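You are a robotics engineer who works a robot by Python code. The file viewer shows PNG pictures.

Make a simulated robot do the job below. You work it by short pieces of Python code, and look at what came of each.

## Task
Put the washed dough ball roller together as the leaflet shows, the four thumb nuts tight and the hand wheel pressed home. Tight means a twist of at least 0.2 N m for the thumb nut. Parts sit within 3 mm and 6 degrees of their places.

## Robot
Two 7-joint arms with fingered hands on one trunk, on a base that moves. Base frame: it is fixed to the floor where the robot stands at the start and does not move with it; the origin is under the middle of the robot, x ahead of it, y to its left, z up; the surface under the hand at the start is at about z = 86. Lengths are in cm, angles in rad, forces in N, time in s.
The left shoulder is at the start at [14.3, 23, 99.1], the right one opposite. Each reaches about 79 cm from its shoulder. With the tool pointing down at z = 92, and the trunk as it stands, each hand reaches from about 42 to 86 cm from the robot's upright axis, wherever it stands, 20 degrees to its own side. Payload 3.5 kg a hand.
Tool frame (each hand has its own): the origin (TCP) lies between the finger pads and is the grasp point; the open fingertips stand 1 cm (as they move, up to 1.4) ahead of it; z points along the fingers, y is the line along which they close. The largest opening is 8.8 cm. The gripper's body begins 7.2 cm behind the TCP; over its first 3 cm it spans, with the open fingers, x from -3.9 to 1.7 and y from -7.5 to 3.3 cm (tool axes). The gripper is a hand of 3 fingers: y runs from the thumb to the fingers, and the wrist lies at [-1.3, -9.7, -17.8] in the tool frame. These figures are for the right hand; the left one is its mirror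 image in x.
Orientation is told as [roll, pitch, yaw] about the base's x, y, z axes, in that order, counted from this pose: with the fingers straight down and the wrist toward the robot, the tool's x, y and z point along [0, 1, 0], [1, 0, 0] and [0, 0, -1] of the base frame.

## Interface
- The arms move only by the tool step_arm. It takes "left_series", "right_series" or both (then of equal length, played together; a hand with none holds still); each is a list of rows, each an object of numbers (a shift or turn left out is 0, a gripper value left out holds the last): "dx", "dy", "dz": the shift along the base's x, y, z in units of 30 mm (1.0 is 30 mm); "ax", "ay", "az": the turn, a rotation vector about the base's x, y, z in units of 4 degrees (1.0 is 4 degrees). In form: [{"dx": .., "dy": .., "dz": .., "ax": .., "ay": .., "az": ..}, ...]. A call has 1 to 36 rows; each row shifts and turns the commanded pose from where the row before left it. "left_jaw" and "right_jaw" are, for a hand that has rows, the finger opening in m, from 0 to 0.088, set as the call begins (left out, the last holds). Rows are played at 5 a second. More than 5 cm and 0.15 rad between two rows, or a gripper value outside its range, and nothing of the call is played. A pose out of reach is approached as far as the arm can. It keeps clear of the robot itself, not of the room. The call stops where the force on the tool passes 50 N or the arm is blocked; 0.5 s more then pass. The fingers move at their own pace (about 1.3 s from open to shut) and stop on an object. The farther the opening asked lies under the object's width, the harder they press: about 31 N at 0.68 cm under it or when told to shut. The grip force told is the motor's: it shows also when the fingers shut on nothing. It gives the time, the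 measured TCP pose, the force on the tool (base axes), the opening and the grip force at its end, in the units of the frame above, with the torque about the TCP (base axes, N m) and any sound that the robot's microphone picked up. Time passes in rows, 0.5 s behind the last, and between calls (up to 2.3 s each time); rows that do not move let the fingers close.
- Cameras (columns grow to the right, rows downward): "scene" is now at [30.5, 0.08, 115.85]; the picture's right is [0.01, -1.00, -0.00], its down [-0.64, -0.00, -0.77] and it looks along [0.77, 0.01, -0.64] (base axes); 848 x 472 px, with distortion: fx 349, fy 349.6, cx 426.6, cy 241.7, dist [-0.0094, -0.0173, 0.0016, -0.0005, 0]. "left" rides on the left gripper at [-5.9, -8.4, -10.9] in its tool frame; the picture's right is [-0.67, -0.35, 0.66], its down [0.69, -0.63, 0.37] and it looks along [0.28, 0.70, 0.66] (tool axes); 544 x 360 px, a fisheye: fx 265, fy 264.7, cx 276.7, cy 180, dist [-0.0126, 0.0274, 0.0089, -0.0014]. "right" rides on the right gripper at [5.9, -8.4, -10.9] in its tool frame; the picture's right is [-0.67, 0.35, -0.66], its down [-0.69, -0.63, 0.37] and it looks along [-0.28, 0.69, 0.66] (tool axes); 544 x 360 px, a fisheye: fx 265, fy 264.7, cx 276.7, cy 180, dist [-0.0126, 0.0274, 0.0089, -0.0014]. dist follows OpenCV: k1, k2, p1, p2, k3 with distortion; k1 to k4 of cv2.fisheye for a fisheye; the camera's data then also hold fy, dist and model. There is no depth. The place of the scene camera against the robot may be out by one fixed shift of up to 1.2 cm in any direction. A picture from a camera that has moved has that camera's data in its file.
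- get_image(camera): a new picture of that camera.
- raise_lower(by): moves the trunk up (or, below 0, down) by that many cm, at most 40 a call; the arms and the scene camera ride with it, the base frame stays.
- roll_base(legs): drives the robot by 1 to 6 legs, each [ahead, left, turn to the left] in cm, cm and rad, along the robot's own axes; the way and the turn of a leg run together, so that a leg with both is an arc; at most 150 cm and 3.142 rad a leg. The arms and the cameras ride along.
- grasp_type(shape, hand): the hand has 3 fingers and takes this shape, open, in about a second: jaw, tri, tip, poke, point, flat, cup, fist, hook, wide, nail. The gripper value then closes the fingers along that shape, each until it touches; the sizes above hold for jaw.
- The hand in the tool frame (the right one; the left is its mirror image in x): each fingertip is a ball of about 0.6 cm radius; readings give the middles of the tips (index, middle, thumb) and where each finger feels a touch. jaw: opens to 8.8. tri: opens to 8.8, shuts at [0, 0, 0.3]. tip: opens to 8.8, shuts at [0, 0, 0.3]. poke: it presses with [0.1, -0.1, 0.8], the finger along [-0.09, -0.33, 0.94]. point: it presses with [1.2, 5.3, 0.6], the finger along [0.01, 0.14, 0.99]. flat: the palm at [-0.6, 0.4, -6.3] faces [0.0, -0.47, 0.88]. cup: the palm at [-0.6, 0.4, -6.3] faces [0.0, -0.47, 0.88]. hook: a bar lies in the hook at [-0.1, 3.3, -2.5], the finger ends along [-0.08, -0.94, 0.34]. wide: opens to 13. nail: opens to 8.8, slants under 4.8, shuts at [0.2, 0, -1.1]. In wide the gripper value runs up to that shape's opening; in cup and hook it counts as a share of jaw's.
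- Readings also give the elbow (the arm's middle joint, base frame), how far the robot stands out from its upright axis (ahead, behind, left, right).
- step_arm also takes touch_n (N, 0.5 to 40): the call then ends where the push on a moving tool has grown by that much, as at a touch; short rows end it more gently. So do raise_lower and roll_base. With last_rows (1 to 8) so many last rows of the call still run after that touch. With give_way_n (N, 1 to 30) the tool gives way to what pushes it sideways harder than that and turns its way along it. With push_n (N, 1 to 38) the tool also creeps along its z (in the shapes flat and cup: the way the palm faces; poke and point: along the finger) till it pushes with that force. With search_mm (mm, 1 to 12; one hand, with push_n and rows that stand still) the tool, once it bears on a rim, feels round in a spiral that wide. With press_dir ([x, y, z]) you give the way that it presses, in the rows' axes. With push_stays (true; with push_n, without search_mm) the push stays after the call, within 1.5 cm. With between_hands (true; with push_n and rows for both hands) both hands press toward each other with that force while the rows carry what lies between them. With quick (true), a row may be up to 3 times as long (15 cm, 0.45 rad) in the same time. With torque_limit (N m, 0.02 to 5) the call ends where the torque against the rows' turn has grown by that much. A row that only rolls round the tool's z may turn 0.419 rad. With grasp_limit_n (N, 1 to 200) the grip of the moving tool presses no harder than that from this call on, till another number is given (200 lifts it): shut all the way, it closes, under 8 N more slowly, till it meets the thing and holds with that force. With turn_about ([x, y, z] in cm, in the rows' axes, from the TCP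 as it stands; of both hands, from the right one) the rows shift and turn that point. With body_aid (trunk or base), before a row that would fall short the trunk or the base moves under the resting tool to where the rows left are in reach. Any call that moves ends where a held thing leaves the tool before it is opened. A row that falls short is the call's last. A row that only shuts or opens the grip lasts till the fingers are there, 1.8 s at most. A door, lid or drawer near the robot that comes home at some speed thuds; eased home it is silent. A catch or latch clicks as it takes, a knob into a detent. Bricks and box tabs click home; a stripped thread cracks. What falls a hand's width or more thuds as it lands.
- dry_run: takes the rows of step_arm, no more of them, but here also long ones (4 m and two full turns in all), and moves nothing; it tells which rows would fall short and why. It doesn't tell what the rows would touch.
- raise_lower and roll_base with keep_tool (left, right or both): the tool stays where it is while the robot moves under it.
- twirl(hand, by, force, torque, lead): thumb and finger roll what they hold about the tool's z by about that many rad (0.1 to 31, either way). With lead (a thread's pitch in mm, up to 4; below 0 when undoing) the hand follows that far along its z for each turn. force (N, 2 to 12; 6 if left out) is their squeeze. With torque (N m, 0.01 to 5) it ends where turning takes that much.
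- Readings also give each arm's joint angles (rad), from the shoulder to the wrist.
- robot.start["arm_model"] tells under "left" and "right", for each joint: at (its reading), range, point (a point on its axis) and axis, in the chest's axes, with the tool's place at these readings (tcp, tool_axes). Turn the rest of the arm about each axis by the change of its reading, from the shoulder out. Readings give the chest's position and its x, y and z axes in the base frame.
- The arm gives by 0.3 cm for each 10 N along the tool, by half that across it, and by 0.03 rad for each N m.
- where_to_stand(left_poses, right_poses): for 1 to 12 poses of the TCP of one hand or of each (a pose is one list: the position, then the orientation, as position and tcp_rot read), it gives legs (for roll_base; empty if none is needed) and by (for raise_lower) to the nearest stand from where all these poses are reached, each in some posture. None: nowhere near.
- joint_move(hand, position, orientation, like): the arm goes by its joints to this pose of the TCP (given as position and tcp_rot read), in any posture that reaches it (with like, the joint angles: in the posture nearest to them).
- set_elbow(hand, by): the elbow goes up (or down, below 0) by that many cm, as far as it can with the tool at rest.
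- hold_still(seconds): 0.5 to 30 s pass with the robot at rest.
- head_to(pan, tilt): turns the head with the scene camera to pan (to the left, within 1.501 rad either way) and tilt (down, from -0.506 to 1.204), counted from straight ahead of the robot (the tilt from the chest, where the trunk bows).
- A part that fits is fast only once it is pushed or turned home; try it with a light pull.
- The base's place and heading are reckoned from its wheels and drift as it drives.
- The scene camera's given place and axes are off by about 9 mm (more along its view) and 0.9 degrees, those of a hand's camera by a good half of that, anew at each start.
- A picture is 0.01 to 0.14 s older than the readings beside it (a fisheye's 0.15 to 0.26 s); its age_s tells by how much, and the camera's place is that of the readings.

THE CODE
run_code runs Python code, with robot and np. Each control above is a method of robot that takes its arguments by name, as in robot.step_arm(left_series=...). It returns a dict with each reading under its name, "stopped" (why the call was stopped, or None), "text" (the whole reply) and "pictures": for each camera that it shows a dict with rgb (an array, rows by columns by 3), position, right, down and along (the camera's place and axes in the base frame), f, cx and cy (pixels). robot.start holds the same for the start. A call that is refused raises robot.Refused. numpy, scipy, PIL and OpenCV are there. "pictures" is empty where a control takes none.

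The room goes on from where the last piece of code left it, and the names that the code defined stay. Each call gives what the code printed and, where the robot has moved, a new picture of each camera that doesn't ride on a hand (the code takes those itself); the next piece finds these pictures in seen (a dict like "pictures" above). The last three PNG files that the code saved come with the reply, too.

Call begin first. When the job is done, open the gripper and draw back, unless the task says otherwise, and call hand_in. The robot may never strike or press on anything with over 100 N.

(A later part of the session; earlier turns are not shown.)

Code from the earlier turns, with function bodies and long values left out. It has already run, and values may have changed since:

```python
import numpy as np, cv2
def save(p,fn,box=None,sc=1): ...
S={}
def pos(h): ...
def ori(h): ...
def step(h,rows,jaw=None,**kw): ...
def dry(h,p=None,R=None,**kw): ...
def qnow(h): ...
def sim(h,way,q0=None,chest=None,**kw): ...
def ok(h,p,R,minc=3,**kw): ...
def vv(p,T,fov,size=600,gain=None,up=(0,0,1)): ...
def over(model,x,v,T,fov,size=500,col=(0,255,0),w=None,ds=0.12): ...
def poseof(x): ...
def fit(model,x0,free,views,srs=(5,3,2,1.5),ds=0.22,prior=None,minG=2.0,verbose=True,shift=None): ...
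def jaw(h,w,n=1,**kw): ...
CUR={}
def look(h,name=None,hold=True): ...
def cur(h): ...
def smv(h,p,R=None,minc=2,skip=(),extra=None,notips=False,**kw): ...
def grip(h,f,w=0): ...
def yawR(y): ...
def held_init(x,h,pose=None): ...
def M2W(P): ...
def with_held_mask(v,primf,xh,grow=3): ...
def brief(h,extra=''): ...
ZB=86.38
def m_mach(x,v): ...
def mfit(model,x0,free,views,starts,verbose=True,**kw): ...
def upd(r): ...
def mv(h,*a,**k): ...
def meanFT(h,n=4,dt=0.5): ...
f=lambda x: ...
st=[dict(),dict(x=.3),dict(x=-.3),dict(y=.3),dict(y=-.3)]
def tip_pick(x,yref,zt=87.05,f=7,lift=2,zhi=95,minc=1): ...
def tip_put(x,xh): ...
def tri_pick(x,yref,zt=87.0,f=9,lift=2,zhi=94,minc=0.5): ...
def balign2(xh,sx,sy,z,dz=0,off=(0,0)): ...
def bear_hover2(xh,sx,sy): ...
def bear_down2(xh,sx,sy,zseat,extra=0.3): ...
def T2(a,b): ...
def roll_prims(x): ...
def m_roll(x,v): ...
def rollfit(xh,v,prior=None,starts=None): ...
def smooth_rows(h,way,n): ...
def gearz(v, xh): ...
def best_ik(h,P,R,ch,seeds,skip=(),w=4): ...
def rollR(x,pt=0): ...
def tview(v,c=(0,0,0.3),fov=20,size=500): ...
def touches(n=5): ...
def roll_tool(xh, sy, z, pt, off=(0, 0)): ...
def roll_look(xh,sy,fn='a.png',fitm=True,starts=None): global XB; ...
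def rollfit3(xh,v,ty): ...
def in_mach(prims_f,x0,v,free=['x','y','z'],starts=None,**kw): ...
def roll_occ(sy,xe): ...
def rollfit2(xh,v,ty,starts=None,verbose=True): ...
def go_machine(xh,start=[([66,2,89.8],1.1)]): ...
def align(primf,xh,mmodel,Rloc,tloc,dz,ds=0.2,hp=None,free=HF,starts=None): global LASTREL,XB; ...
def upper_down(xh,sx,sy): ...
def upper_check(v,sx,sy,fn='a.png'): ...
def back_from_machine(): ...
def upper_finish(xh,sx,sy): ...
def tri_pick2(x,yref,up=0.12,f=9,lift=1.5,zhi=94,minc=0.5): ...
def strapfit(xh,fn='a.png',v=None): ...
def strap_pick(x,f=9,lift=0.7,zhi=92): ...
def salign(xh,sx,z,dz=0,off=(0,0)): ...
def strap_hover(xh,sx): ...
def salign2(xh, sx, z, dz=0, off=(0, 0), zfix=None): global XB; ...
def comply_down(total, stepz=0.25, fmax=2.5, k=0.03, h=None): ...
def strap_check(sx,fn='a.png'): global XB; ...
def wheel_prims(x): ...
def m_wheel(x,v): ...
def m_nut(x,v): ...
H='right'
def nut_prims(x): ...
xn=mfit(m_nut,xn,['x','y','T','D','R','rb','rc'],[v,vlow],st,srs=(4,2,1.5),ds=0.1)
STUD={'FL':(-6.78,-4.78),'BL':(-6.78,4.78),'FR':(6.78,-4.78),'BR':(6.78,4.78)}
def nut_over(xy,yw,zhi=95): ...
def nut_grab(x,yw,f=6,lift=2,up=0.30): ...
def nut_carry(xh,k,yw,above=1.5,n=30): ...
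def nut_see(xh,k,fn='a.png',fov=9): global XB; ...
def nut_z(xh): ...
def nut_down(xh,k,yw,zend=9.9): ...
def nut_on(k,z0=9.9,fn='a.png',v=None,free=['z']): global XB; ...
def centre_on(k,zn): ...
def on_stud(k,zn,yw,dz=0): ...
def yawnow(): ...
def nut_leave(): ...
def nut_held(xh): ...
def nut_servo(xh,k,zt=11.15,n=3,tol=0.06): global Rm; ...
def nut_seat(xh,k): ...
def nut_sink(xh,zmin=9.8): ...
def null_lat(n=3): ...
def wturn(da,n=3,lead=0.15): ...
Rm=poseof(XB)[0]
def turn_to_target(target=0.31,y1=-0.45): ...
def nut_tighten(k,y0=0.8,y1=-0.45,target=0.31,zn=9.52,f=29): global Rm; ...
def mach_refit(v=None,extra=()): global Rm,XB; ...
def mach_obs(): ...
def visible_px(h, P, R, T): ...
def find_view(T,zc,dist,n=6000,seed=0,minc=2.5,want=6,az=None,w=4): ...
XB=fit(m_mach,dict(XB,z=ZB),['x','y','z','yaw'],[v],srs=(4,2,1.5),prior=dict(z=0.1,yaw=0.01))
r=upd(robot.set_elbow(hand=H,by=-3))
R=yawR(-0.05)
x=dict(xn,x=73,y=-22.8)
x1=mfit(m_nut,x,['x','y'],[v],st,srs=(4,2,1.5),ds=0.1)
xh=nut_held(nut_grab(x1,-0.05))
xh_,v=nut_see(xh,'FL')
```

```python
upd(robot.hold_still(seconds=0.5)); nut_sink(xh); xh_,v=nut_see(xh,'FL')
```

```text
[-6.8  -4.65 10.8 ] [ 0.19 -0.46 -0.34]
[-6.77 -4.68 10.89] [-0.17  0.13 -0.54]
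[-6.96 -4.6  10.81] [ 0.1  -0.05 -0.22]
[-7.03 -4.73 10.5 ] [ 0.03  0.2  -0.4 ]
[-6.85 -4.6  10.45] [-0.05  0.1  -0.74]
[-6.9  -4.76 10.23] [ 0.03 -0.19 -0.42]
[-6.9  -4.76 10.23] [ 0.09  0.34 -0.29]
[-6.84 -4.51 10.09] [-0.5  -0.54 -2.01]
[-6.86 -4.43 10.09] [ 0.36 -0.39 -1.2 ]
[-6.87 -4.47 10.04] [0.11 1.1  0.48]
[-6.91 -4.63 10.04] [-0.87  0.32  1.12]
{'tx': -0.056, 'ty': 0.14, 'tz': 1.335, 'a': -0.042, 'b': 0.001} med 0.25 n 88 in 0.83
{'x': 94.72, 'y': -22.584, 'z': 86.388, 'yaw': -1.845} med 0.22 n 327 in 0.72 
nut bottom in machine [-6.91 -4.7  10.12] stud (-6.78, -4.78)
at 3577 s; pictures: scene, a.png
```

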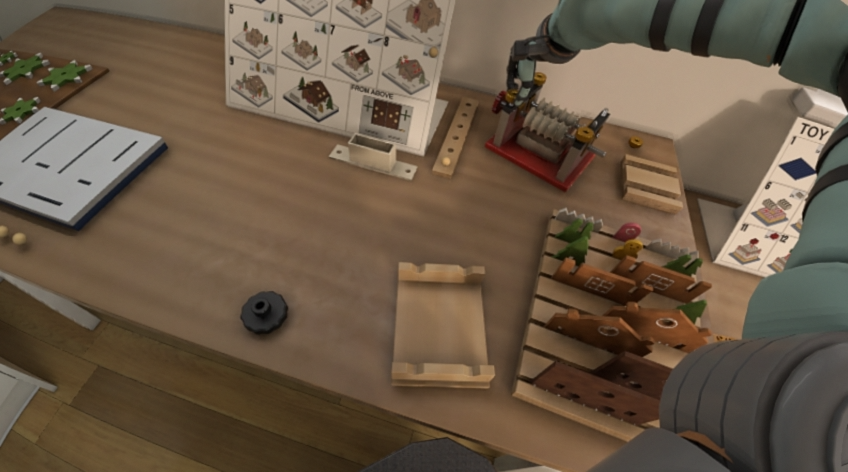

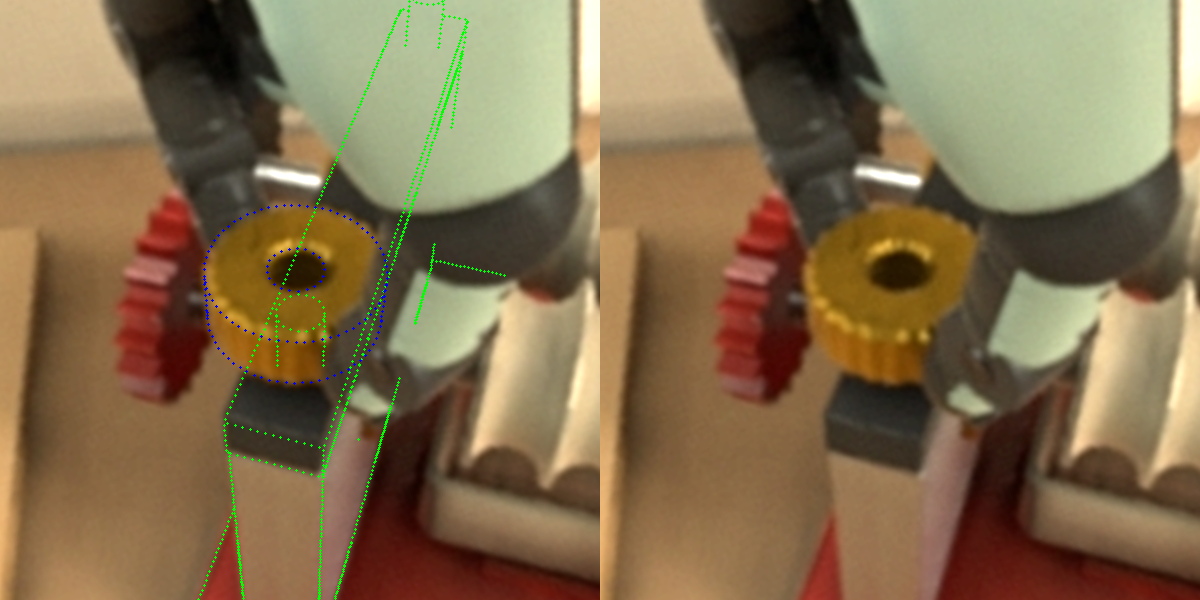

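```python
def nut_run(k,n=5):
    global Rm
    zn=10.05
    for i in range(n):
        r=upd(robot.twirl(hand=H,by=6.28,force=6,lead=1.3,**({'torque':0.08} if i>=2 else {}))); CUR.pop(H,None); brief(H)
        zn=max(9.52,zn-0.13); x_=nut_on(k,zn); Rm=poseof(XB)[0]
        if r['stopped'] or abs(yawnow()-0.6)>0.1: return r
        centre_on(k,zn)
r=nut_run('FL')
```

```text
r p [91.95, -14.69, 97.54] r [0.0, -0.004, 0.604] F [0.0, 0.6, 0.4] T [0.01, 0.0, 0.01] w 2.96 g 0.0 
   >> fingers rolled: 6.266 | strokes: 10
{'x': 94.727, 'y': -22.523, 'z': 86.384, 'yaw': -1.844} med 0.22 n 309 in 0.80 
{'z': 96.315} med 0.48 n 101 in 0.67
nut bottom at machine [-6.78 -4.78  9.93]
pinch axis in machine [-6.79 -4.79 10.86]
shift [ 0.01 -0.02  0.03]
 r p [91.9, -14.85, 97.41] r [0.0, -0.005, 0.604] F [0.4, 0.1, 0.2] T [0.0, 0.01, -0.03] w 2.77 g 0.1 
   >> fingers rolled: 6.266 | strokes: 10
{'x': 94.761, 'y': -22.6, 'z': 86.385, 'yaw': -1.845} med 0.19 n 305 in 0.80 
{'z': 96.17} med 0.37 n 102 in 0.74
nut bottom at machine [-6.78 -4.78  9.79]
pinch axis in machine [-6.7  -4.86 10.73]
shift [0.1  0.06 0.03]
 r p [92.07, -14.7, 97.35] r [0.0, -0.005, 0.604] F [0.1, 0.2, 0.1] T [0.05, -0.01, -0.03] w 2.53 g 0.0 
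   >> fingers rolled: 6.266 | strokes: 10
{'x': 94.746, 'y': -22.566, 'z': 86.387, 'yaw': -1.845} med 0.19 n 306 in 0.75 
{'z': 96.007} med 0.39 n 100 in 0.70
nut bottom at machine [-6.78 -4.78  9.62]
pinch axis in machine [-6.85 -4.71 10.66]
shift [-0.09 -0.05 -0.03]
 r p [91.91, -14.57, 97.1] r [0.003, 0.001, 0.046] F [-0.1, -0.7, -0.3] T [-0.02, 0.0, -0.05] w 3.04 g 0.1 STOP: the twist at the wrist rose to the torque asked for
   >> fingers rolled: 2.793 | strokes: 7
{'x': 94.548, 'y': -22.636, 'z': 86.416, 'yaw': -1.846} med 0.28 n 641 in 0.80 
{'z': 95.941} med 0.43 n 100 in 0.71
nut bottom at machine [-6.78 -4.78  9.52]
at 3677 s; pictures: scene, a.png
```

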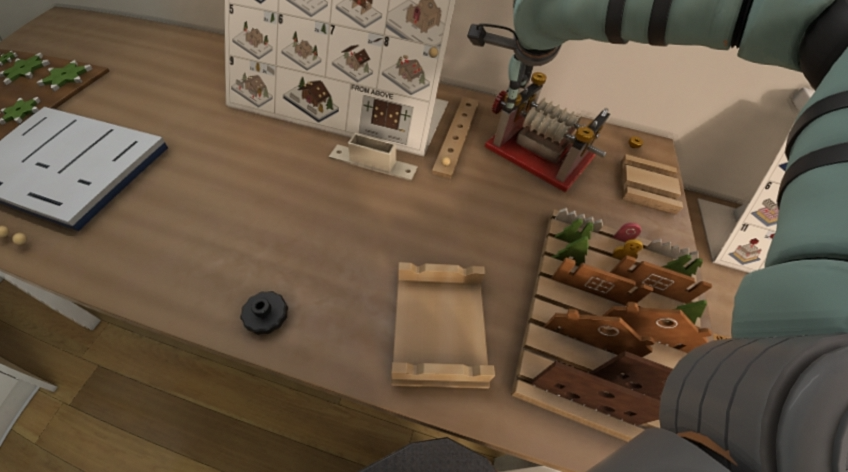

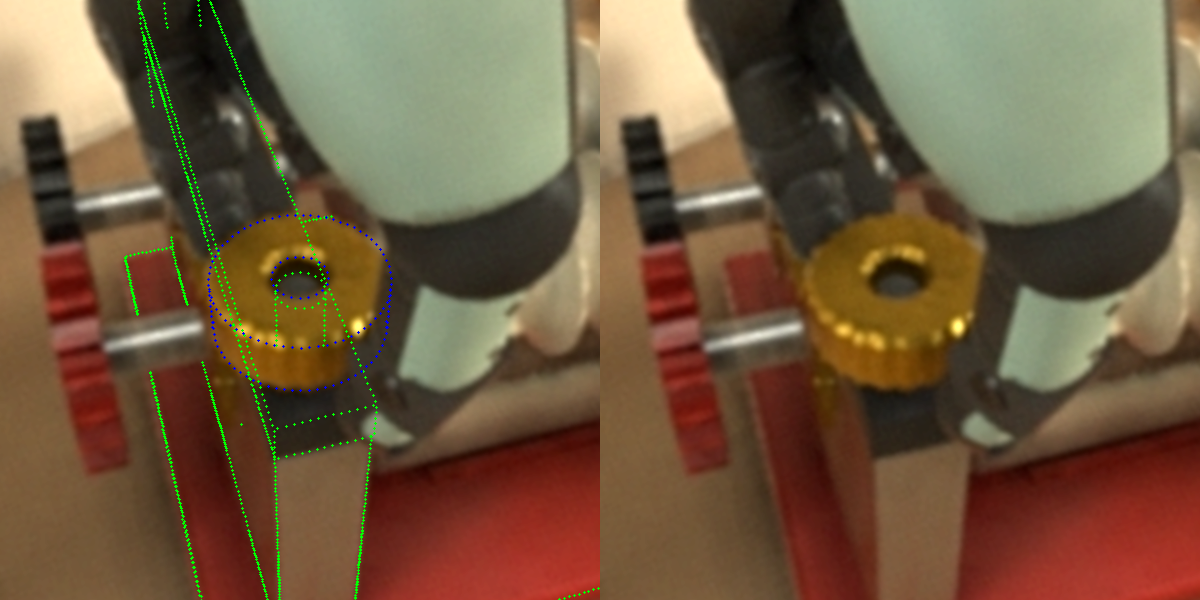

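```python
k='FL'; jaw(H,3.6,n=3); on_stud(k,9.52,0.9); x_=nut_on(k,9.52,fn=None); Rm=poseof(XB)[0]; centre_on(k,9.52)
def gauge(f=5):
    step(H,[{}],jaw=0,grasp_limit_n=f); upd(robot.hold_still(seconds=0.7)); 
    W=[];T=[]
    for i in range(3):
        upd(robot.hold_still(seconds=0.5)); ft=S[H+'_fingertips']; W.append([S[H+'_gripper_width'],ft[0][1]-ft[2][1],ft[0][0],ft[2][0],S[H+'_ft_torque'][2]]+list(np.array(S[H+'_mean force'])@ori(H)))
    return np.mean(W,0)
G=[]
for i in range(9):
    g=gauge(); G.append((yawnow(),g)); print('%.2f'%yawnow(),g.round(2)); jaw(H,3.4,n=3)
    if i<8: step(H,[dict(az=-np.degrees(0.15)/4/2)]*2); CUR.pop(H,None)
```

```text
{'x': 94.682, 'y': -22.491, 'z': 86.386, 'yaw': -1.849} med 0.25 n 309 in 0.81 
{'z': 95.964} med 0.37 n 109 in 0.73
nut bottom at machine [-6.78 -4.78  9.58]
pinch axis in machine [-6.62 -4.78 10.52]
shift [ 0.05  0.15 -0.03]
0.90 [ 2.1   3.41 -0.01  0.01  0.01 -0.12  0.37 -0.31]
0.75 [ 2.1   3.5   0.01 -0.02  0.01  1.31  0.98  0.28]
0.60 [ 2.24  3.51  0.01 -0.01 -0.   -0.09 -1.1   0.01]
0.45 [ 2.04  3.43  0.    0.08  0.02  0.96  0.73 -0.14]
0.30 [ 2.51  3.39  0.1   0.01  0.02 -0.51  0.5   0.06]
0.15 [ 2.24  3.6  -0.03 -0.01  0.01  0.64  1.46  0.04]
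0.00 [ 2.18  3.38 -0.02 -0.06 -0.   -0.28  2.65 -0.  ]
-0.15 [ 2.23  3.41  0.03 -0.04 -0.02 -0.41  0.19 -0.37]
-0.30 [ 2.13  3.46  0.11  0.02  0.01  0.12  1.42 -0.09]
at 3733 s; pictures: scene
```

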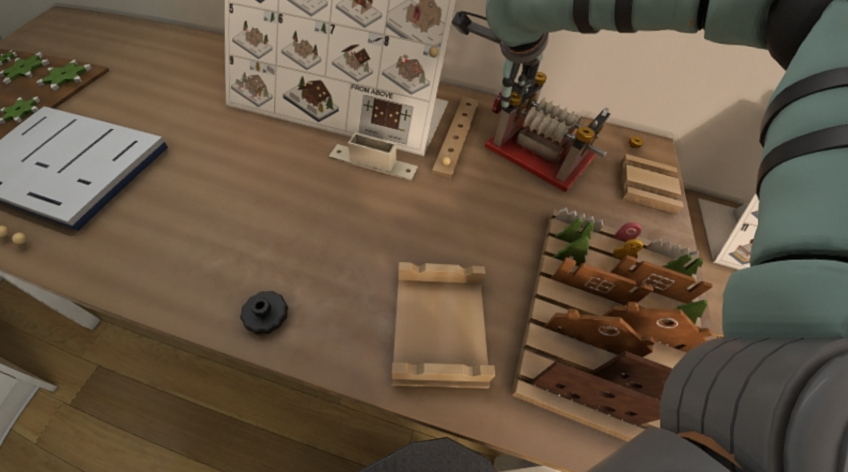

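```python
on_stud(k,9.52,0.75); x_=nut_on(k,9.52,fn=None); Rm=poseof(XB)[0]; centre_on(k,9.52)
r=upd(robot.twirl(hand=H,by=3,force=10,lead=1.25,torque=0.3)); CUR.pop(H,None); brief(H); print(r['stopped']); F,T=meanFT(H,2); print(F,T,S[H+'_fingertips'],S.get(H+'_touch'))
x_=nut_on(k,9.52)
```

```text
{'x': 94.616, 'y': -22.545, 'z': 86.386, 'yaw': -1.85} med 0.31 n 303 in 0.74 
{'z': 95.996} med 0.40 n 96 in 0.64
nut bottom at machine [-6.78 -4.78  9.61]
pinch axis in machine [-6.89 -4.96 10.45]
shift [ 0.14 -0.16  0.04]
 r p [90.53, -13.94, 97.26] r [0.012, 0.007, 1.109] F [-0.3, 0.2, 0.0] T [-0.05, 0.0, -0.02] w 4.36 g 0.1 STOP: it turns too hard, or the strokes slip, at about 0.22 N m
   >> fingers rolled: 0.995 | strokes: 2
it turns too hard, or the strokes slip, at about 0.22 N m
[-0.1   0.01 -0.03] [0.01 0.01 0.01] [[0.02, 2.76, 0.27], [-0.75, -0.27, -3.82], [-0.01, -2.91, 0.17]] None
{'x': 94.766, 'y': -22.596, 'z': 86.38, 'yaw': -1.856} med 0.22 n 418 in 0.78 
{'z': 95.996} med 0.38 n 70 in 0.73
nut bottom at machine [-6.78 -4.78  9.62]
at 3790 s; pictures: scene, a.png
```

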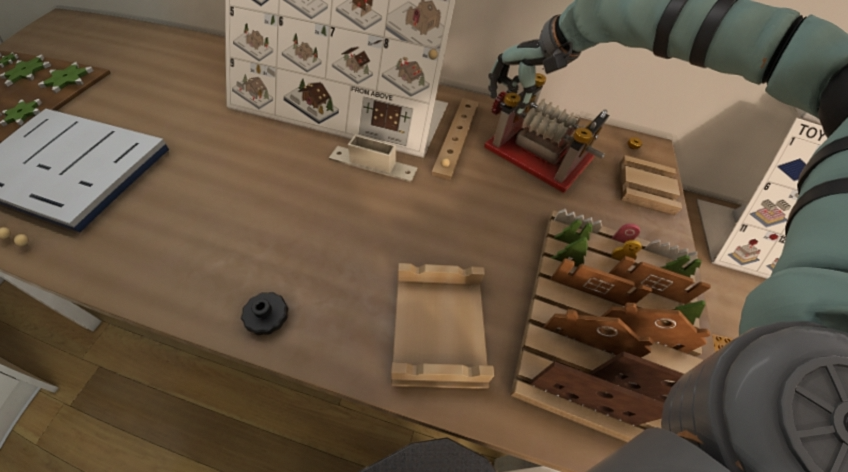

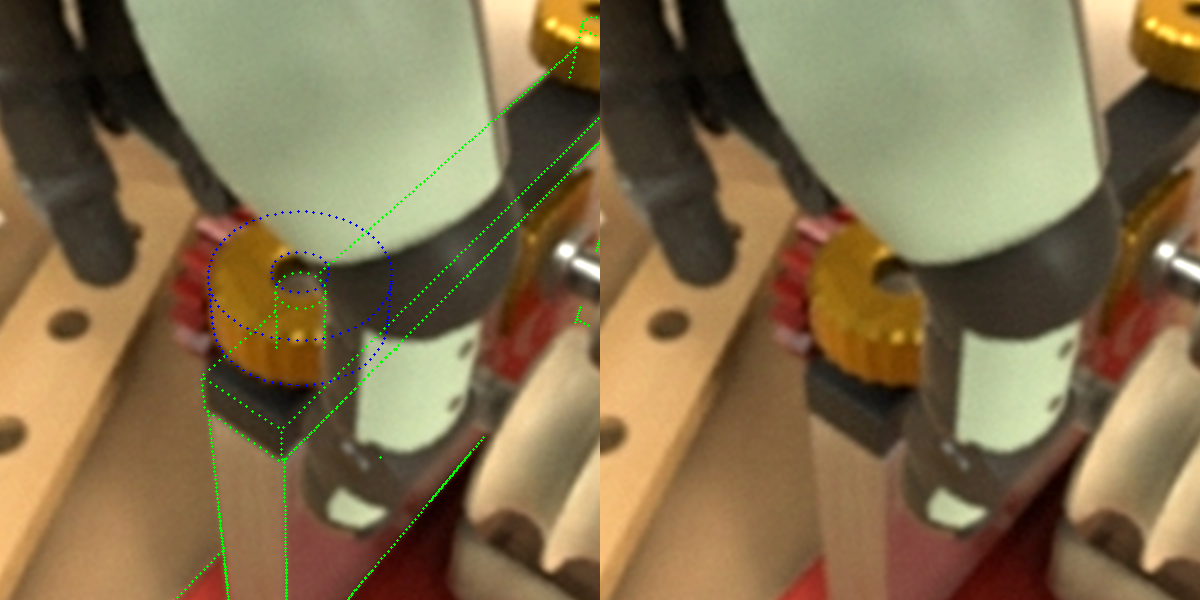

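```python
def nut_in_tool(k,zn=9.53,fn=None):
    v=look(H); a,b=STUD[k]; p=M2W([a,b,zn]); x=dict(xn,x=p[0],y=p[1],z=p[2])
    global XB
    XB=fit(m_mach,dict(XB,z=ZB),['x','y','z','yaw'],[with_held_mask(v,nut_prims,held_init(x,H))],srs=(4,2,1.5),prior=dict(z=0.03,yaw=0.01),verbose=False)
    p=M2W([a,b,zn]); x=dict(xn,x=p[0],y=p[1],z=p[2]); x=mfit(m_nut,x,['x','y'],[v],[dict(),dict(x=.1),dict(x=-.1)],srs=(3,2,1.5),ds=0.1,verbose=False)
    t1=(p-v['tcp'])@v['Rt']; t2=(np.array([x['x'],x['y'],x['z']])-v['tcp'])@v['Rt']
    print('nut in tool: by machine',t1.round(2),'by nut',t2.round(2),'in %.2f'%x['_in'])
    if fn: save(over(m_nut,x,v,p+[0,0,1],7,500),fn)
    return (t1+t2)/2
def centre_fine(k,goal=(0.03,-0.02,1.3),tol=0.045,n=5):
    for i in range(n):
        upd(robot.hold_still(seconds=0.5)); e=nut_in_tool(k)-np.array(goal)
        if abs(e[0])<tol and abs(e[1])<0.1 and abs(e[2])<0.1: return True
        d=ori(H)@e*0.9; step(H,[dict(dx=float(d[0]/6),dy=float(d[1]/6),dz=float(d[2]/6))]*2); CUR.pop(H,None)
    return False
def state(n=3):
    A=[]
    for i in range(n):
        upd(robot.hold_still(seconds=0.5)); ft=S[H+'_fingertips']; A.append([S[H+'_ft_torque'][2]]+list(np.array(S[H+'_mean force'])@ori(H))+list(ft[0])+list(ft[2]))
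    return np.mean(A,0)
def fine_turn(target=0.31,da=0.05,y1=-0.45,nmax=30):
    s_=state(); best=s_[0]; print('start',s_.round(2))
    for i in range(nmax):
        Ft=s_[1:4].copy(); Ft[2]=0; d=ori(H)@np.clip(np.where(np.abs(Ft)>0.7,Ft,0)*0.012,-0.04,0.04)
        r=step(H,[dict(dx=float(d[0]/6),dy=float(d[1]/6),az=float(-np.degrees(da)/8))]*2+[{}]); CUR.pop(H,None)
        s_=state(); print('%.2f'%yawnow(),'Tz %.3f'%s_[0],'Ft',s_[1:4].round(1),'idx',s_[4:7].round(2),'th',s_[7:10].round(2))
        if s_[0]>target:
            t6=state(6)[0]; print('  confirm %.3f'%t6); best=max(best,t6)
            if t6>target-0.012: return best,True
        if s_[0]<best-0.07 or abs(s_[1])>4.5 or s_[7]>0.2 or r['stopped'] or yawnow()<y1: print('slip/limit'); return best,False
        best=max(best,s_[0]) if s_[0]<=target else best
    return best,False
def ease_off():
    s_=state(1)
    if s_[8]>-1.1: print('thumb not on its side!',s_.round(2)); return False
    step(H,[dict(az=float(np.degrees(min(0.12,max(0,s_[0])/1.6*0.7))/8))]*2); jaw(H,3.8,n=4); CUR.pop(H,None); return True
mv(H,d=[0,0,1.8],sp=0.4,touch_n=3,quiet=True); on_stud(k,9.52,0.75,dz=1.8); jaw(H,3.8,n=3); on_stud(k,9.52,0.75); print(centre_fine(k))
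grip(H,8); print(state().round(2)); grip(H,22); print(fine_turn())
```

```text
nut in tool: by machine [-0.09 -0.05  1.31] by nut [-0.09  0.03  1.31] in 0.72
nut in tool: by machine [-0.04 -0.04  1.22] by nut [-0.02  0.02  1.22] in 0.72
nut in tool: by machine [ 0.11 -0.1   1.3 ] by nut [ 0.13 -0.03  1.3 ] in 0.70
nut in tool: by machine [ 0.02 -0.03  1.28] by nut [0.03 0.05 1.28] in 0.72
True
 r p [92.16, -14.74, 97.03] r [0.001, 0.003, 0.753] F [-0.9, 0.5, -0.5] T [0.02, 0.0, 0.0] w 2.35 g 8.0 
   tips [[0.04, 1.76, 0.3], [-0.75, -0.31, -4.76], [0.05, -1.62, 0.16]]
[-0.01  0.83 -0.55 -0.01  0.04  1.76  0.3   0.05 -1.62  0.16]
 r p [92.18, -14.8, 97.04] r [0.003, 0.004, 0.75] F [-1.2, -0.4, -0.4] T [-0.02, 0.02, -0.05] w 2.02 g 22.3 
   tips [[0.02, 1.65, 0.27], [-0.68, -0.18, -4.88], [0.01, -1.59, 0.16]]
start [-0.05 -0.71 -1.57  0.04  0.02  1.65  0.27  0.01 -1.59  0.16]
0.70 Tz 0.000 Ft [-0.3 -1.6 -0.1] idx [0.2  1.56 0.21] th [ 0.03 -1.64  0.26]
0.66 Tz 0.093 Ft [-1.4 -1.   0.2] idx [0.2  1.56 0.21] th [ 0.07 -1.6   0.22]
0.61 Tz 0.167 Ft [-1.1 -0.4 -0.2] idx [0.2  1.56 0.21] th [ 0.08 -1.56  0.21]
0.56 Tz 0.233 Ft [-1.3 -0.6  0.1] idx [0.2  1.56 0.21] th [ 0.19 -1.57  0.2 ]
0.51 Tz 0.267 Ft [-1.6 -1.4  0.1] idx [0.16 1.53 0.3 ] th [ 0.18 -1.57  0.14]
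0.47 Tz 0.283 Ft [-0.  -0.3 -0.2] idx [0.31 1.6  0.37] th [ 0.27 -1.57  0.18]
slip/limit
(np.float64(0.26666666666666666), False)
at 3822 s; pictures: scene
```

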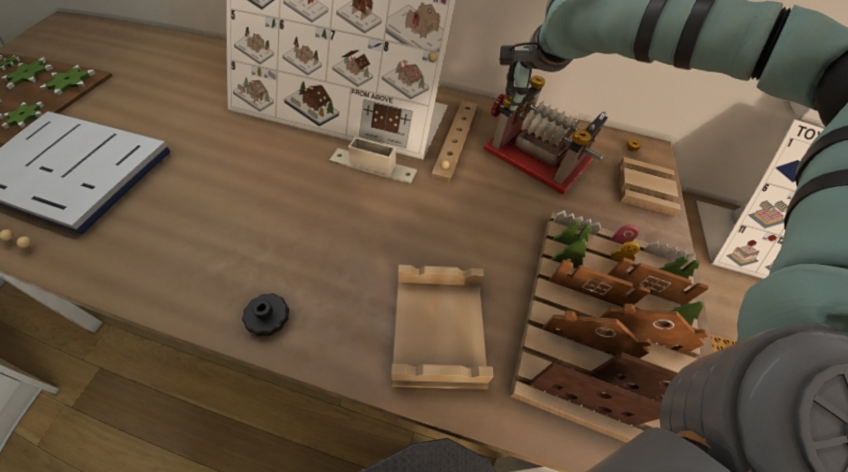

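```python
print(state(8).round(3)); print(S.get(H+'_touch')); nut_in_tool(k,fn='a.png')
A=[]
for i in range(6):
    upd(robot.hold_still(seconds=0.5)); t=S.get(H+'_touch'); A.append([t[0],t[2]])
print(np.mean(A,0).round(2))
```

```text
[ 0.26  0.99  0.82  0.1   0.09  1.61  0.33  0.24 -1.59  0.19]
[[-0.08, 1.46, 0.28], None, [0.28, -1.22, 0.14]]
nut in tool: by machine [0.07 0.   1.29] by nut [0.09 0.08 1.29] in 0.75
[[ 0.1   1.4   0.31]
 [ 0.19 -1.17  0.28]]
at 3829 s; pictures: scene, a.png
```

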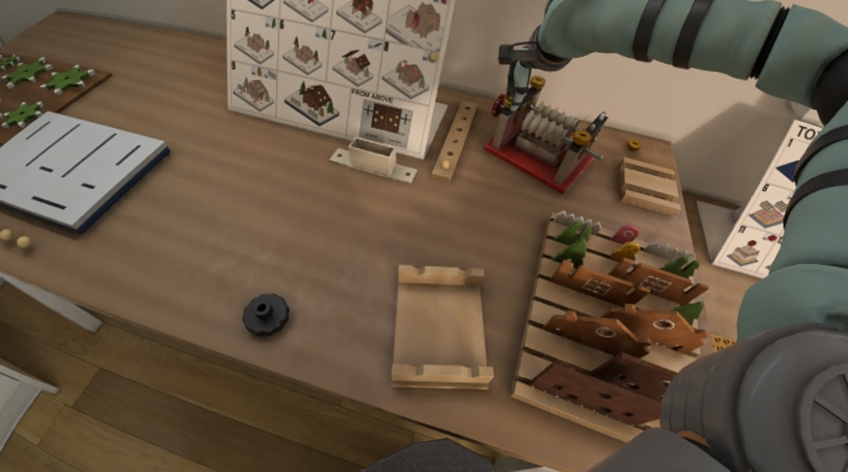

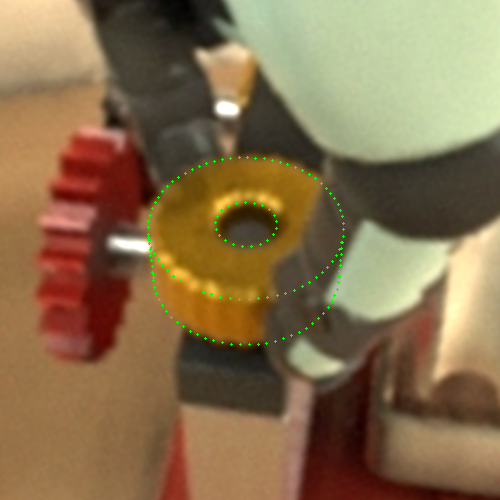

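```python
print(ease_off()); on_stud(k,9.52,0.75); print(centre_fine(k,goal=(0.0,-0.02,1.33)))
def fine_turn(target=0.31,da=0.06,y1=-0.45,nmax=12,first=0.16,ns=2):
    s_=state(2); best=s_[0]; print('start',s_.round(2))
    for i in range(nmax):
        Ft=s_[1:4].copy(); Ft[2]=0; d=ori(H)@np.clip(np.where(np.abs(Ft)>1.5,Ft,0)*0.01,-0.03,0.03); a_=first if i==0 else da
        r=step(H,[dict(dx=float(d[0]/6),dy=float(d[1]/6),az=float(-np.degrees(a_)/8))]*2+[{}]); CUR.pop(H,None); t0=S[H+'_ft_torque'][2]
        s_=state(ns); print('%.2f'%yawnow(),'Tz %.2f then %.3f'%(t0,s_[0]),'Ft',s_[1:4].round(1),'idx',s_[4:7].round(2),'th',s_[7:10].round(2))
        tm=(t0+ns*s_[0])/(ns+1)
        if tm>target:
            t6=state(4)[0]; print('  confirm %.3f'%t6); best=max(best,t6)
            if t6>target-0.012: return best,True
        if tm<best-0.06 or abs(s_[1])>4.5 or s_[7]>0.33 or r['stopped'] or yawnow()<y1: print('slip/limit'); return best,False
        best=max(best,min(tm,target))
    return best,False
grip(H,8); grip(H,22); print(fine_turn())
```

```text
True
nut in tool: by machine [0.03 0.05 1.27] by nut [0.04 0.15 1.27] in 0.68
nut in tool: by machine [ 0.01 -0.09  1.25] by nut [ 0.04 -0.01  1.25] in 0.75
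True
 r p [92.24, -14.61, 97.13] r [0.001, -0.002, 0.752] F [0.5, -0.1, 0.2] T [0.0, 0.02, -0.04] w 2.06 g 8.0 
   tips [[0.0, 1.62, 0.23], [-0.64, -0.27, -4.77], [0.07, -1.67, 0.28]]
 r p [92.24, -14.63, 97.12] r [0.001, -0.002, 0.752] F [-0.8, -0.3, -0.7] T [-0.03, -0.03, -0.06] w 1.81 g 22.4 
   tips [[0.0, 1.62, 0.23], [-0.66, -0.23, -4.87], [0.09, -1.52, 0.3]]
start [-0.06 -0.1  -0.81 -0.    0.    1.62  0.23  0.09 -1.52  0.3 ]
0.60 Tz 0.09 then 0.035 Ft [ 2.9 -0.2 -0.3] idx [0.   1.62 0.23] th [-0.25 -1.5   0.3 ]
0.54 Tz 0.11 then 0.125 Ft [2.6 0.2 0.2] idx [0.   1.62 0.23] th [-0.13 -1.59  0.2 ]
0.48 Tz 0.16 then 0.175 Ft [ 0.2 -0.3  0.2] idx [0.   1.62 0.23] th [-0.13 -1.59  0.2 ]
0.42 Tz 0.25 then 0.260 Ft [-0.2  0.6  0.2] idx [-0.08  1.49  0.28] th [-0.08 -1.6   0.19]
0.36 Tz 0.33 then 0.315 Ft [-1.1  0.   0. ] idx [-0.08  1.49  0.28] th [-0.02 -1.62  0.18]
  confirm 0.333
(np.float64(0.3325), True)
at 3851 s; pictures: scene
```

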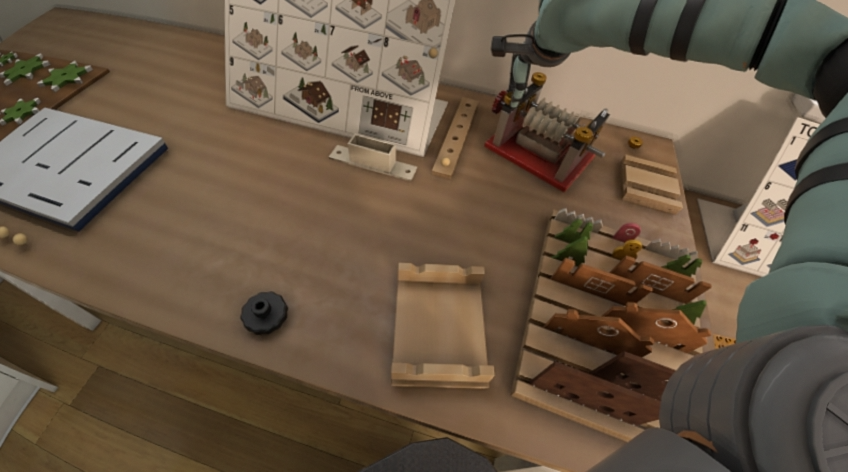

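```python
print(ease_off()); p=cur(H)[0]; mv(H,[p[0],p[1],100.5],sp=0.8,touch_n=4,quiet=True)
def goto_nut(k,yw=0.75):
    global Rm
    a,b=STUD[k]; smv(H,M2W([a,b,14.0]),yawR(yw),sp=1.5,quiet=True,minc=0.5); nut_in_tool(k); Rm=poseof(XB)[0]
    mv(H,M2W([a,b,10.85]),yawR(yw),sp=0.4,touch_n=2.5,quiet=True); print(centre_fine(k,goal=(0.0,-0.02,1.33)))
k='BL'; goto_nut(k); grip(H,8); grip(H,22); print(fine_turn())
```

```text
True
nut in tool: by machine [-0.03  0.16  4.33] by nut [-0.06  0.18  4.33] in 0.86
nut in tool: by machine [0.01 0.08 1.5 ] by nut [-0.08  0.17  1.5 ] in 0.79
nut in tool: by machine [ 0.08 -0.06  1.36] by nut [ 0.03 -0.01  1.36] in 0.84
nut in tool: by machine [ 0.04 -0.08  1.27] by nut [ 0.03 -0.05  1.27] in 0.82
True
 r p [101.46, -17.43, 97.2] r [0.004, 0.001, 0.743] F [-0.4, -0.2, 0.0] T [-0.02, 0.0, -0.05] w 2.03 g 7.9 
   tips [[0.01, 1.61, 0.22], [-0.76, -0.34, -4.76], [-0.03, -1.77, 0.25]]
 r p [101.46, -17.49, 97.17] r [0.004, 0.002, 0.74] F [2.8, -1.6, 0.6] T [0.03, -0.04, -0.1] w 1.86 g 22.0 
   tips [[0.0, 1.56, 0.26], [-0.78, -0.24, -4.86], [0.11, -1.66, 0.17]]
start [-0.1  -3.55  0.77 -0.62  0.    1.56  0.26  0.11 -1.66  0.17]
0.58 Tz -0.04 then 0.055 Ft [-1.5 -0.2 -0. ] idx [0.02 1.5  0.29] th [-0.12 -1.72  0.2 ]
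0.54 Tz 0.03 then 0.120 Ft [-2.2  1.5 -0.6] idx [-0.    1.53  0.34] th [-0.14 -1.68  0.19]
0.47 Tz 0.18 then 0.165 Ft [-2.1 -0.3  0.2] idx [0.04 1.48 0.29] th [-0.02 -1.69  0.21]
0.41 Tz 0.24 then 0.240 Ft [-1.   0.6 -0.2] idx [0.04 1.48 0.29] th [ 0.1  -1.67  0.21]
0.35 Tz 0.25 then 0.315 Ft [1.3 2.2 0. ] idx [0.13 1.49 0.29] th [ 0.13 -1.65  0.15]
0.29 Tz 0.05 then 0.045 Ft [ 8.5 18.   0.2] idx [0.14 1.05 0.32] th [ 0.82  1.06 -0.66]
slip/limit
(np.float64(0.29333333333333333), False)
at 3881 s; pictures: scene
```

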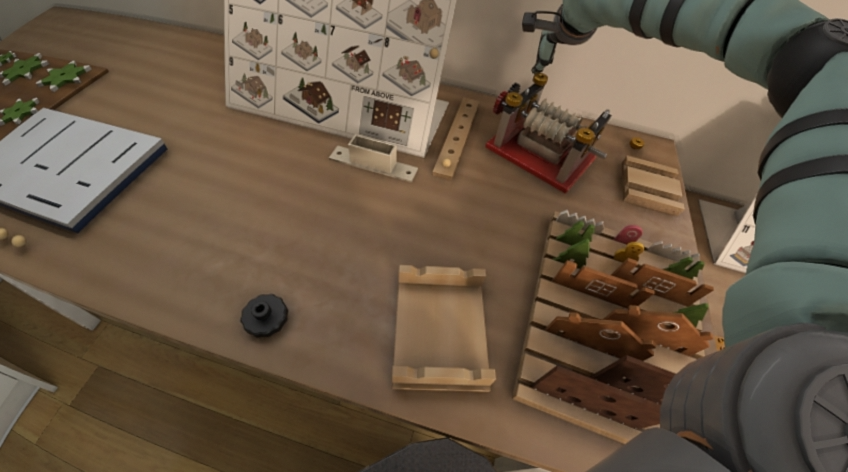

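```python
def unload():
    step(H,[{}],jaw=0,grasp_limit_n=2); 
    for i in range(10):
        F,T=meanFT(H,1); print(F.round(1),S[H+'_fingertips'],S.get(H+'_touch'),pos(H))
        if np.linalg.norm(F)<0.8 and not any(S.get(H+'_touch') or []): break
        u_=F[:2]/max(1e-6,np.hypot(*F[:2])); step(H,[dict(dx=float(u_[0]*0.1),dy=float(u_[1]*0.1))]+[{}]*2); CUR.pop(H,None)
unload(); v=look(H); save(vv(v,v['tcp'],12,600),'a.png'); print(nut_in_tool(k))
```

```text
[15.8 13.9  0.1] [[0.07, 1.23, 0.3], [-0.73, -0.25, -4.69], [0.81, 1.06, -0.69]] [[0.04, 0.86, 0.05], None, [0.42, 0.54, -0.27]] [101.8  -16.86  97.24]
[11.8  9.6 -0.1] [[0.03, 1.12, 0.3], [-0.81, -0.27, -4.4], [0.89, 0.87, -0.58]] [None, None, [0.4, 0.62, -0.18]] [101.91 -16.76  97.34]
[7.5 7.7 1.2] [[0.15, 1.0, 0.3], [-0.81, -0.27, -4.4], [0.79, 0.73, -0.52]] [None, None, [0.4, 0.4, -0.03]] [102.07 -16.69  97.36]
[6.2 4.7 0.7] [[0.07, 0.89, 0.28], [-0.81, -0.27, -4.4], [0.7, 0.36, -0.32]] [None, None, [0.12, 0.19, -0.03]] [102.36 -16.49  97.52]
[4.4 4.6 1.5] [[0.07, 0.89, 0.28], [-0.81, -0.27, -4.4], [0.52, 0.26, -0.21]] [None, None, [0.15, 0.05, 0.13]] [102.37 -16.31  97.48]
[3.8 3.2 2.3] [[0.07, 0.89, 0.28], [-0.81, -0.27, -4.4], [0.42, 0.01, -0.09]] [None, None, [-0.02, -0.34, 0.07]] [102.69 -16.09  97.58]
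[3.1 3.4 1.6] [[0.08, 0.67, 0.32], [-0.81, -0.27, -4.4], [0.38, -0.12, -0.06]] [None, None, [-0.05, -0.53, 0.18]] [102.8  -15.92  97.64]
[1.  2.3 2.8] [[0.12, 0.57, 0.36], [-0.81, -0.27, -4.4], [0.29, -0.39, 0.08]] [None, None, [-0.09, -0.74, -0.02]] [103.   -15.89  97.47]
[0.3 1.8 0.3] [[0.17, 0.3, 0.3], [-0.74, -0.28, -4.37], [0.11, -0.5, 0.32]] None [103.15 -15.53  97.34]
[ 0.   0.2 -0.2] [[0.17, 0.3, 0.3], [-0.74, -0.28, -4.37], [0.06, -0.55, 0.36]] None [103.23 -15.38  97.41]
nut in tool: by machine [-1.43 -2.4   1.55] by nut [-1.43 -2.32  1.55] in 0.68
[-1.43 -2.36  1.55]
at 3897 s; pictures: scene, a.png
```

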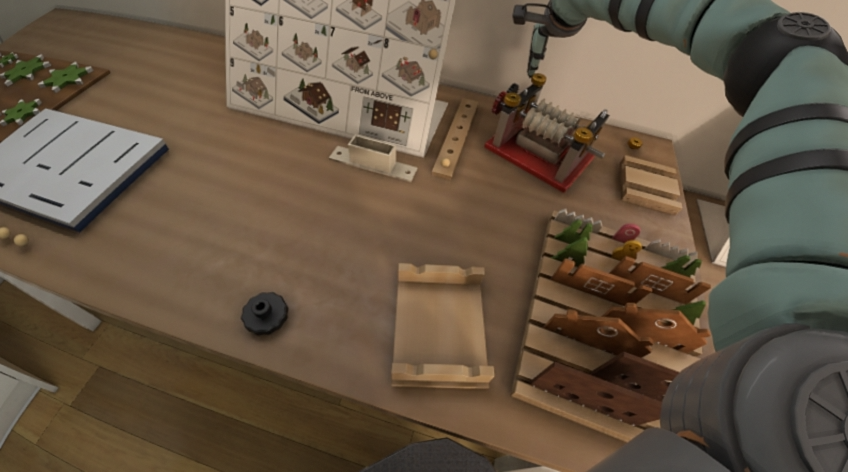

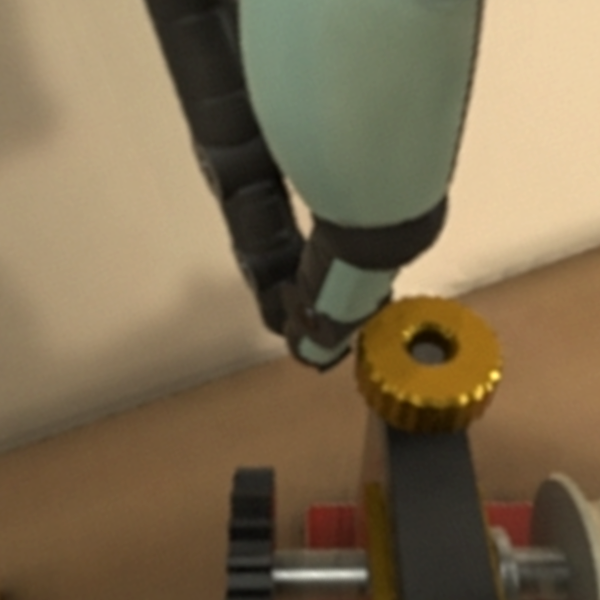

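```python
p=cur(H)[0]; mv(H,[p[0],p[1],101.5],sp=0.6,touch_n=4,quiet=True); jaw(H,4.0,n=4)
smv(H,M2W([0,0,15.5]),yawR(0.6),sp=2,quiet=True,minc=1); v=mach_refit(); mach_obs(); print(qnow(H))
smv(H,[104,-38,101],yawR(0.45),sp=2,quiet=True,minc=1)
v=look(H); x=mfit(m_nut,dict(xn,x=107.4,y=-40.5),['x','y'],[v],st+[dict(x=.7),dict(x=-.7),dict(y=.7),dict(y=-.7)],srs=(6,3,2,1.5),ds=0.1)
save(over(m_nut,x,v,[x['x'],x['y'],87],20,700),'a.png')
print(ok(H,[x['x'],x['y'],87.2],yawR(0.45),1,skip=('table',),w=4))
```

```text
{'x': 94.804, 'y': -22.454, 'z': 86.407, 'yaw': -1.865} med 0.42 n 919 in 0.65
shift 5.15 turn deg -24.1
[ 1.73  1.78 -1.61  1.57  1.84 -1.04  0.79]
{'x': 107.388, 'y': -40.505} med 0.28 n 161 in 0.75
(True, ((1.8, 'wall', 'hand'), np.float64(0.0), np.float64(0.23)), 'every row is in reach')
at 3908 s; pictures: scene, a.png
```

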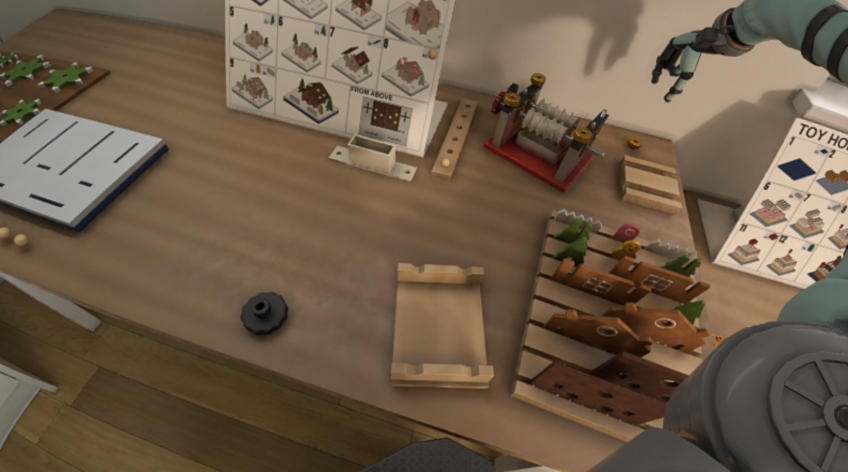

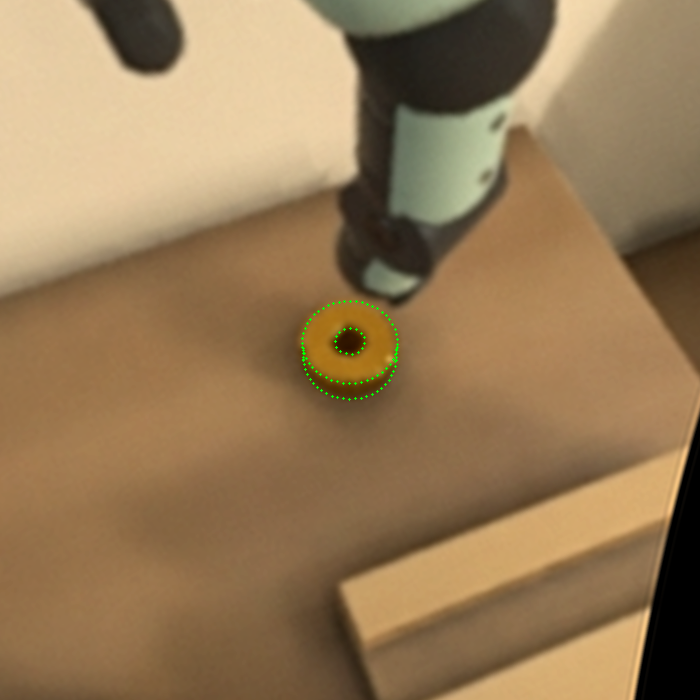

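```python
x1,w1=nut_over((x['x'],x['y']),0.45); save(w1,'b.png')
xh=nut_held(nut_grab(x1,0.45)); print(qnow(H))
```

```text
{'x': 107.353, 'y': -40.434} med 0.30 n 133 in 0.76
 r p [107.27, -40.3, 87.05] r [-0.001, 0.003, 0.448] F [-1.0, 1.0, 0.1] T [-0.03, -0.01, -0.01] w 4.02 g 0.0 STOP: stopped in row 7 (right hand): the force on the tool changed by as much as was asked
touch z 87.05 True
 r p [107.58, -40.59, 87.29] r [-0.003, -0.006, 0.455] F [0.6, -0.2, 0.6] T [0.02, -0.01, 0.02] w 2.01 g 6.0 
   tips [[0.05, 1.71, 0.27], [-0.81, -0.32, -4.78], [0.02, -1.57, 0.27]]
[[0.03, 1.42, 0.33], None, [0.0, -1.23, 0.24]]
{'tx': -0.008, 'ty': 0.065, 'tz': 1.351, 'a': 0.011, 'b': -0.014} med 0.32 n 87 in 0.79
2.01 [[0.09, 1.34, 0.34], None, [-0.03, -1.15, 0.31]]
[ 1.16  1.62 -1.55  0.81  2.55 -0.72 -0.18]
at 3921 s; pictures: scene, b.png
```

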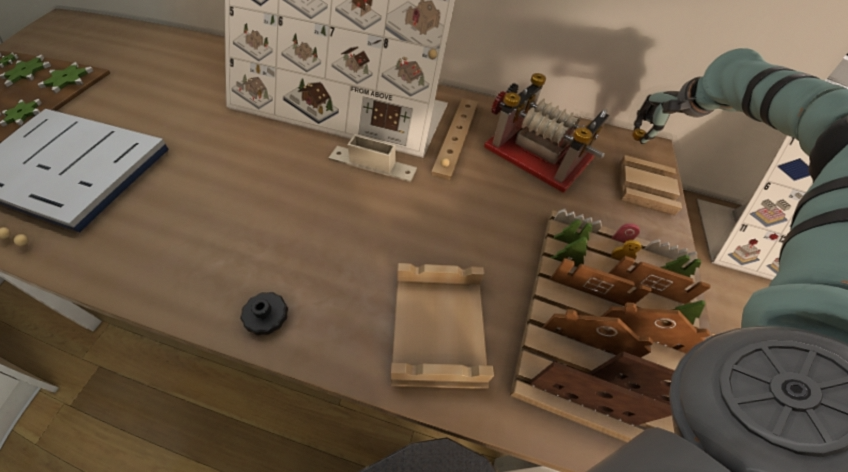

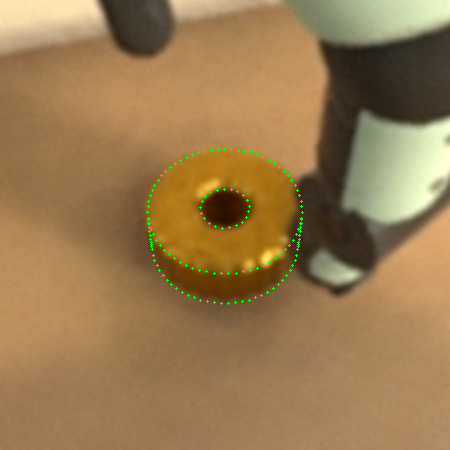

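```python
k='BR'; nut_carry(xh,k,0.6,above=0.8,n=28)
xh_=nut_servo(xh,k); xh_,v=nut_see(xh,k)
```

```text
[((1.6, 'wall', 'hand'), np.float64(0.0), np.float64(0.35)), ((2.5, 'wall', 'hand'), np.float64(0.0), np.float64(0.51)), ((3.2, 'strapR', 'tip'), np.float64(0.0), np.float64(0.66)), ((1.3, 'strapR', 'tip'), np.float64(0.0), np.float64(0.68))]
 r p [97.41, -30.5, 99.54] r [0.006, -0.001, 0.596] F [1.0, 1.0, -1.0] T [0.0, 0.01, 0.01] w 2.01 g 6.3 
{'tx': 0.004, 'ty': 0.062, 'tz': 1.356, 'a': 0.009, 'b': -0.007} med 0.26 n 91 in 0.84
{'x': 94.934, 'y': -22.682, 'z': 86.381, 'yaw': -1.859} med 0.36 n 857 in 0.73 
nut bottom in machine [ 6.65  4.55 11.8 ] stud (6.78, 4.78)
{'tx': -0.042, 'ty': 0.087, 'tz': 1.357, 'a': -0.02, 'b': -0.02} med 0.29 n 90 in 0.79
{'x': 94.762, 'y': -22.646, 'z': 86.404, 'yaw': -1.856} med 0.32 n 846 in 0.78 
nut bottom in machine [ 6.81  4.82 11.1 ] stud (6.78, 4.78)
{'tx': -0.042, 'ty': 0.09, 'tz': 1.358, 'a': -0.025, 'b': -0.015} med 0.26 n 91 in 0.74
{'x': 94.764, 'y': -22.649, 'z': 86.404, 'yaw': -1.855} med 0.31 n 842 in 0.76 
nut bottom in machine [ 6.81  4.81 11.1 ] stud (6.78, 4.78)
at 3930 s; pictures: scene, a.png
```

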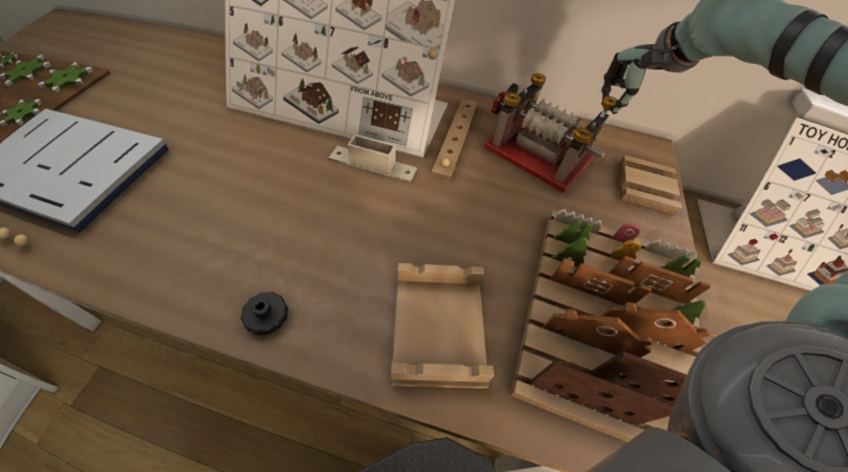

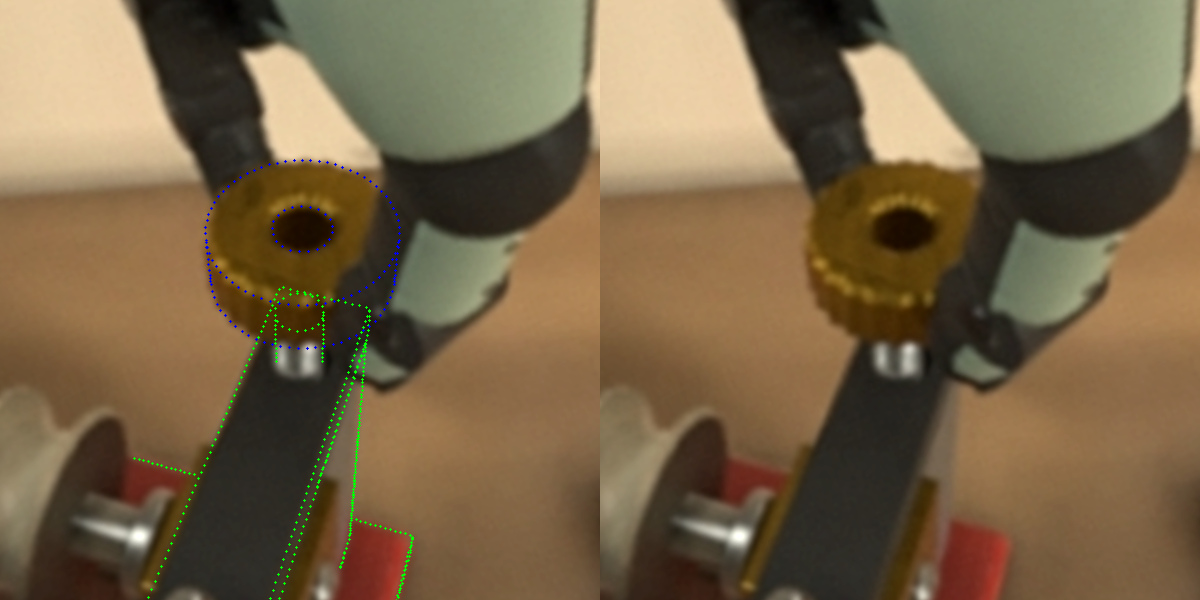

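```python
upd(robot.hold_still(seconds=0.5)); nut_sink(xh); xh_,v=nut_see(xh,k)
```

```text
[ 6.79  4.84 11.  ] [-0.13  0.02 -0.29]
[ 6.76  4.88 10.82] [-0.15 -0.03 -0.72]
[ 6.85  4.93 10.78] [ 0.06 -0.13 -0.57]
[ 6.87  4.77 10.52] [-1.07  1.22  1.68]
{'tx': -0.073, 'ty': 0.213, 'tz': 1.353, 'a': -0.041, 'b': -0.01} med 0.33 n 88 in 0.85
{'x': 94.823, 'y': -22.721, 'z': 86.387, 'yaw': -1.855} med 0.28 n 855 in 0.79 
nut bottom in machine [ 6.76  4.93 10.52] stud (6.78, 4.78)
at 3938 s; pictures: scene, a.png
```

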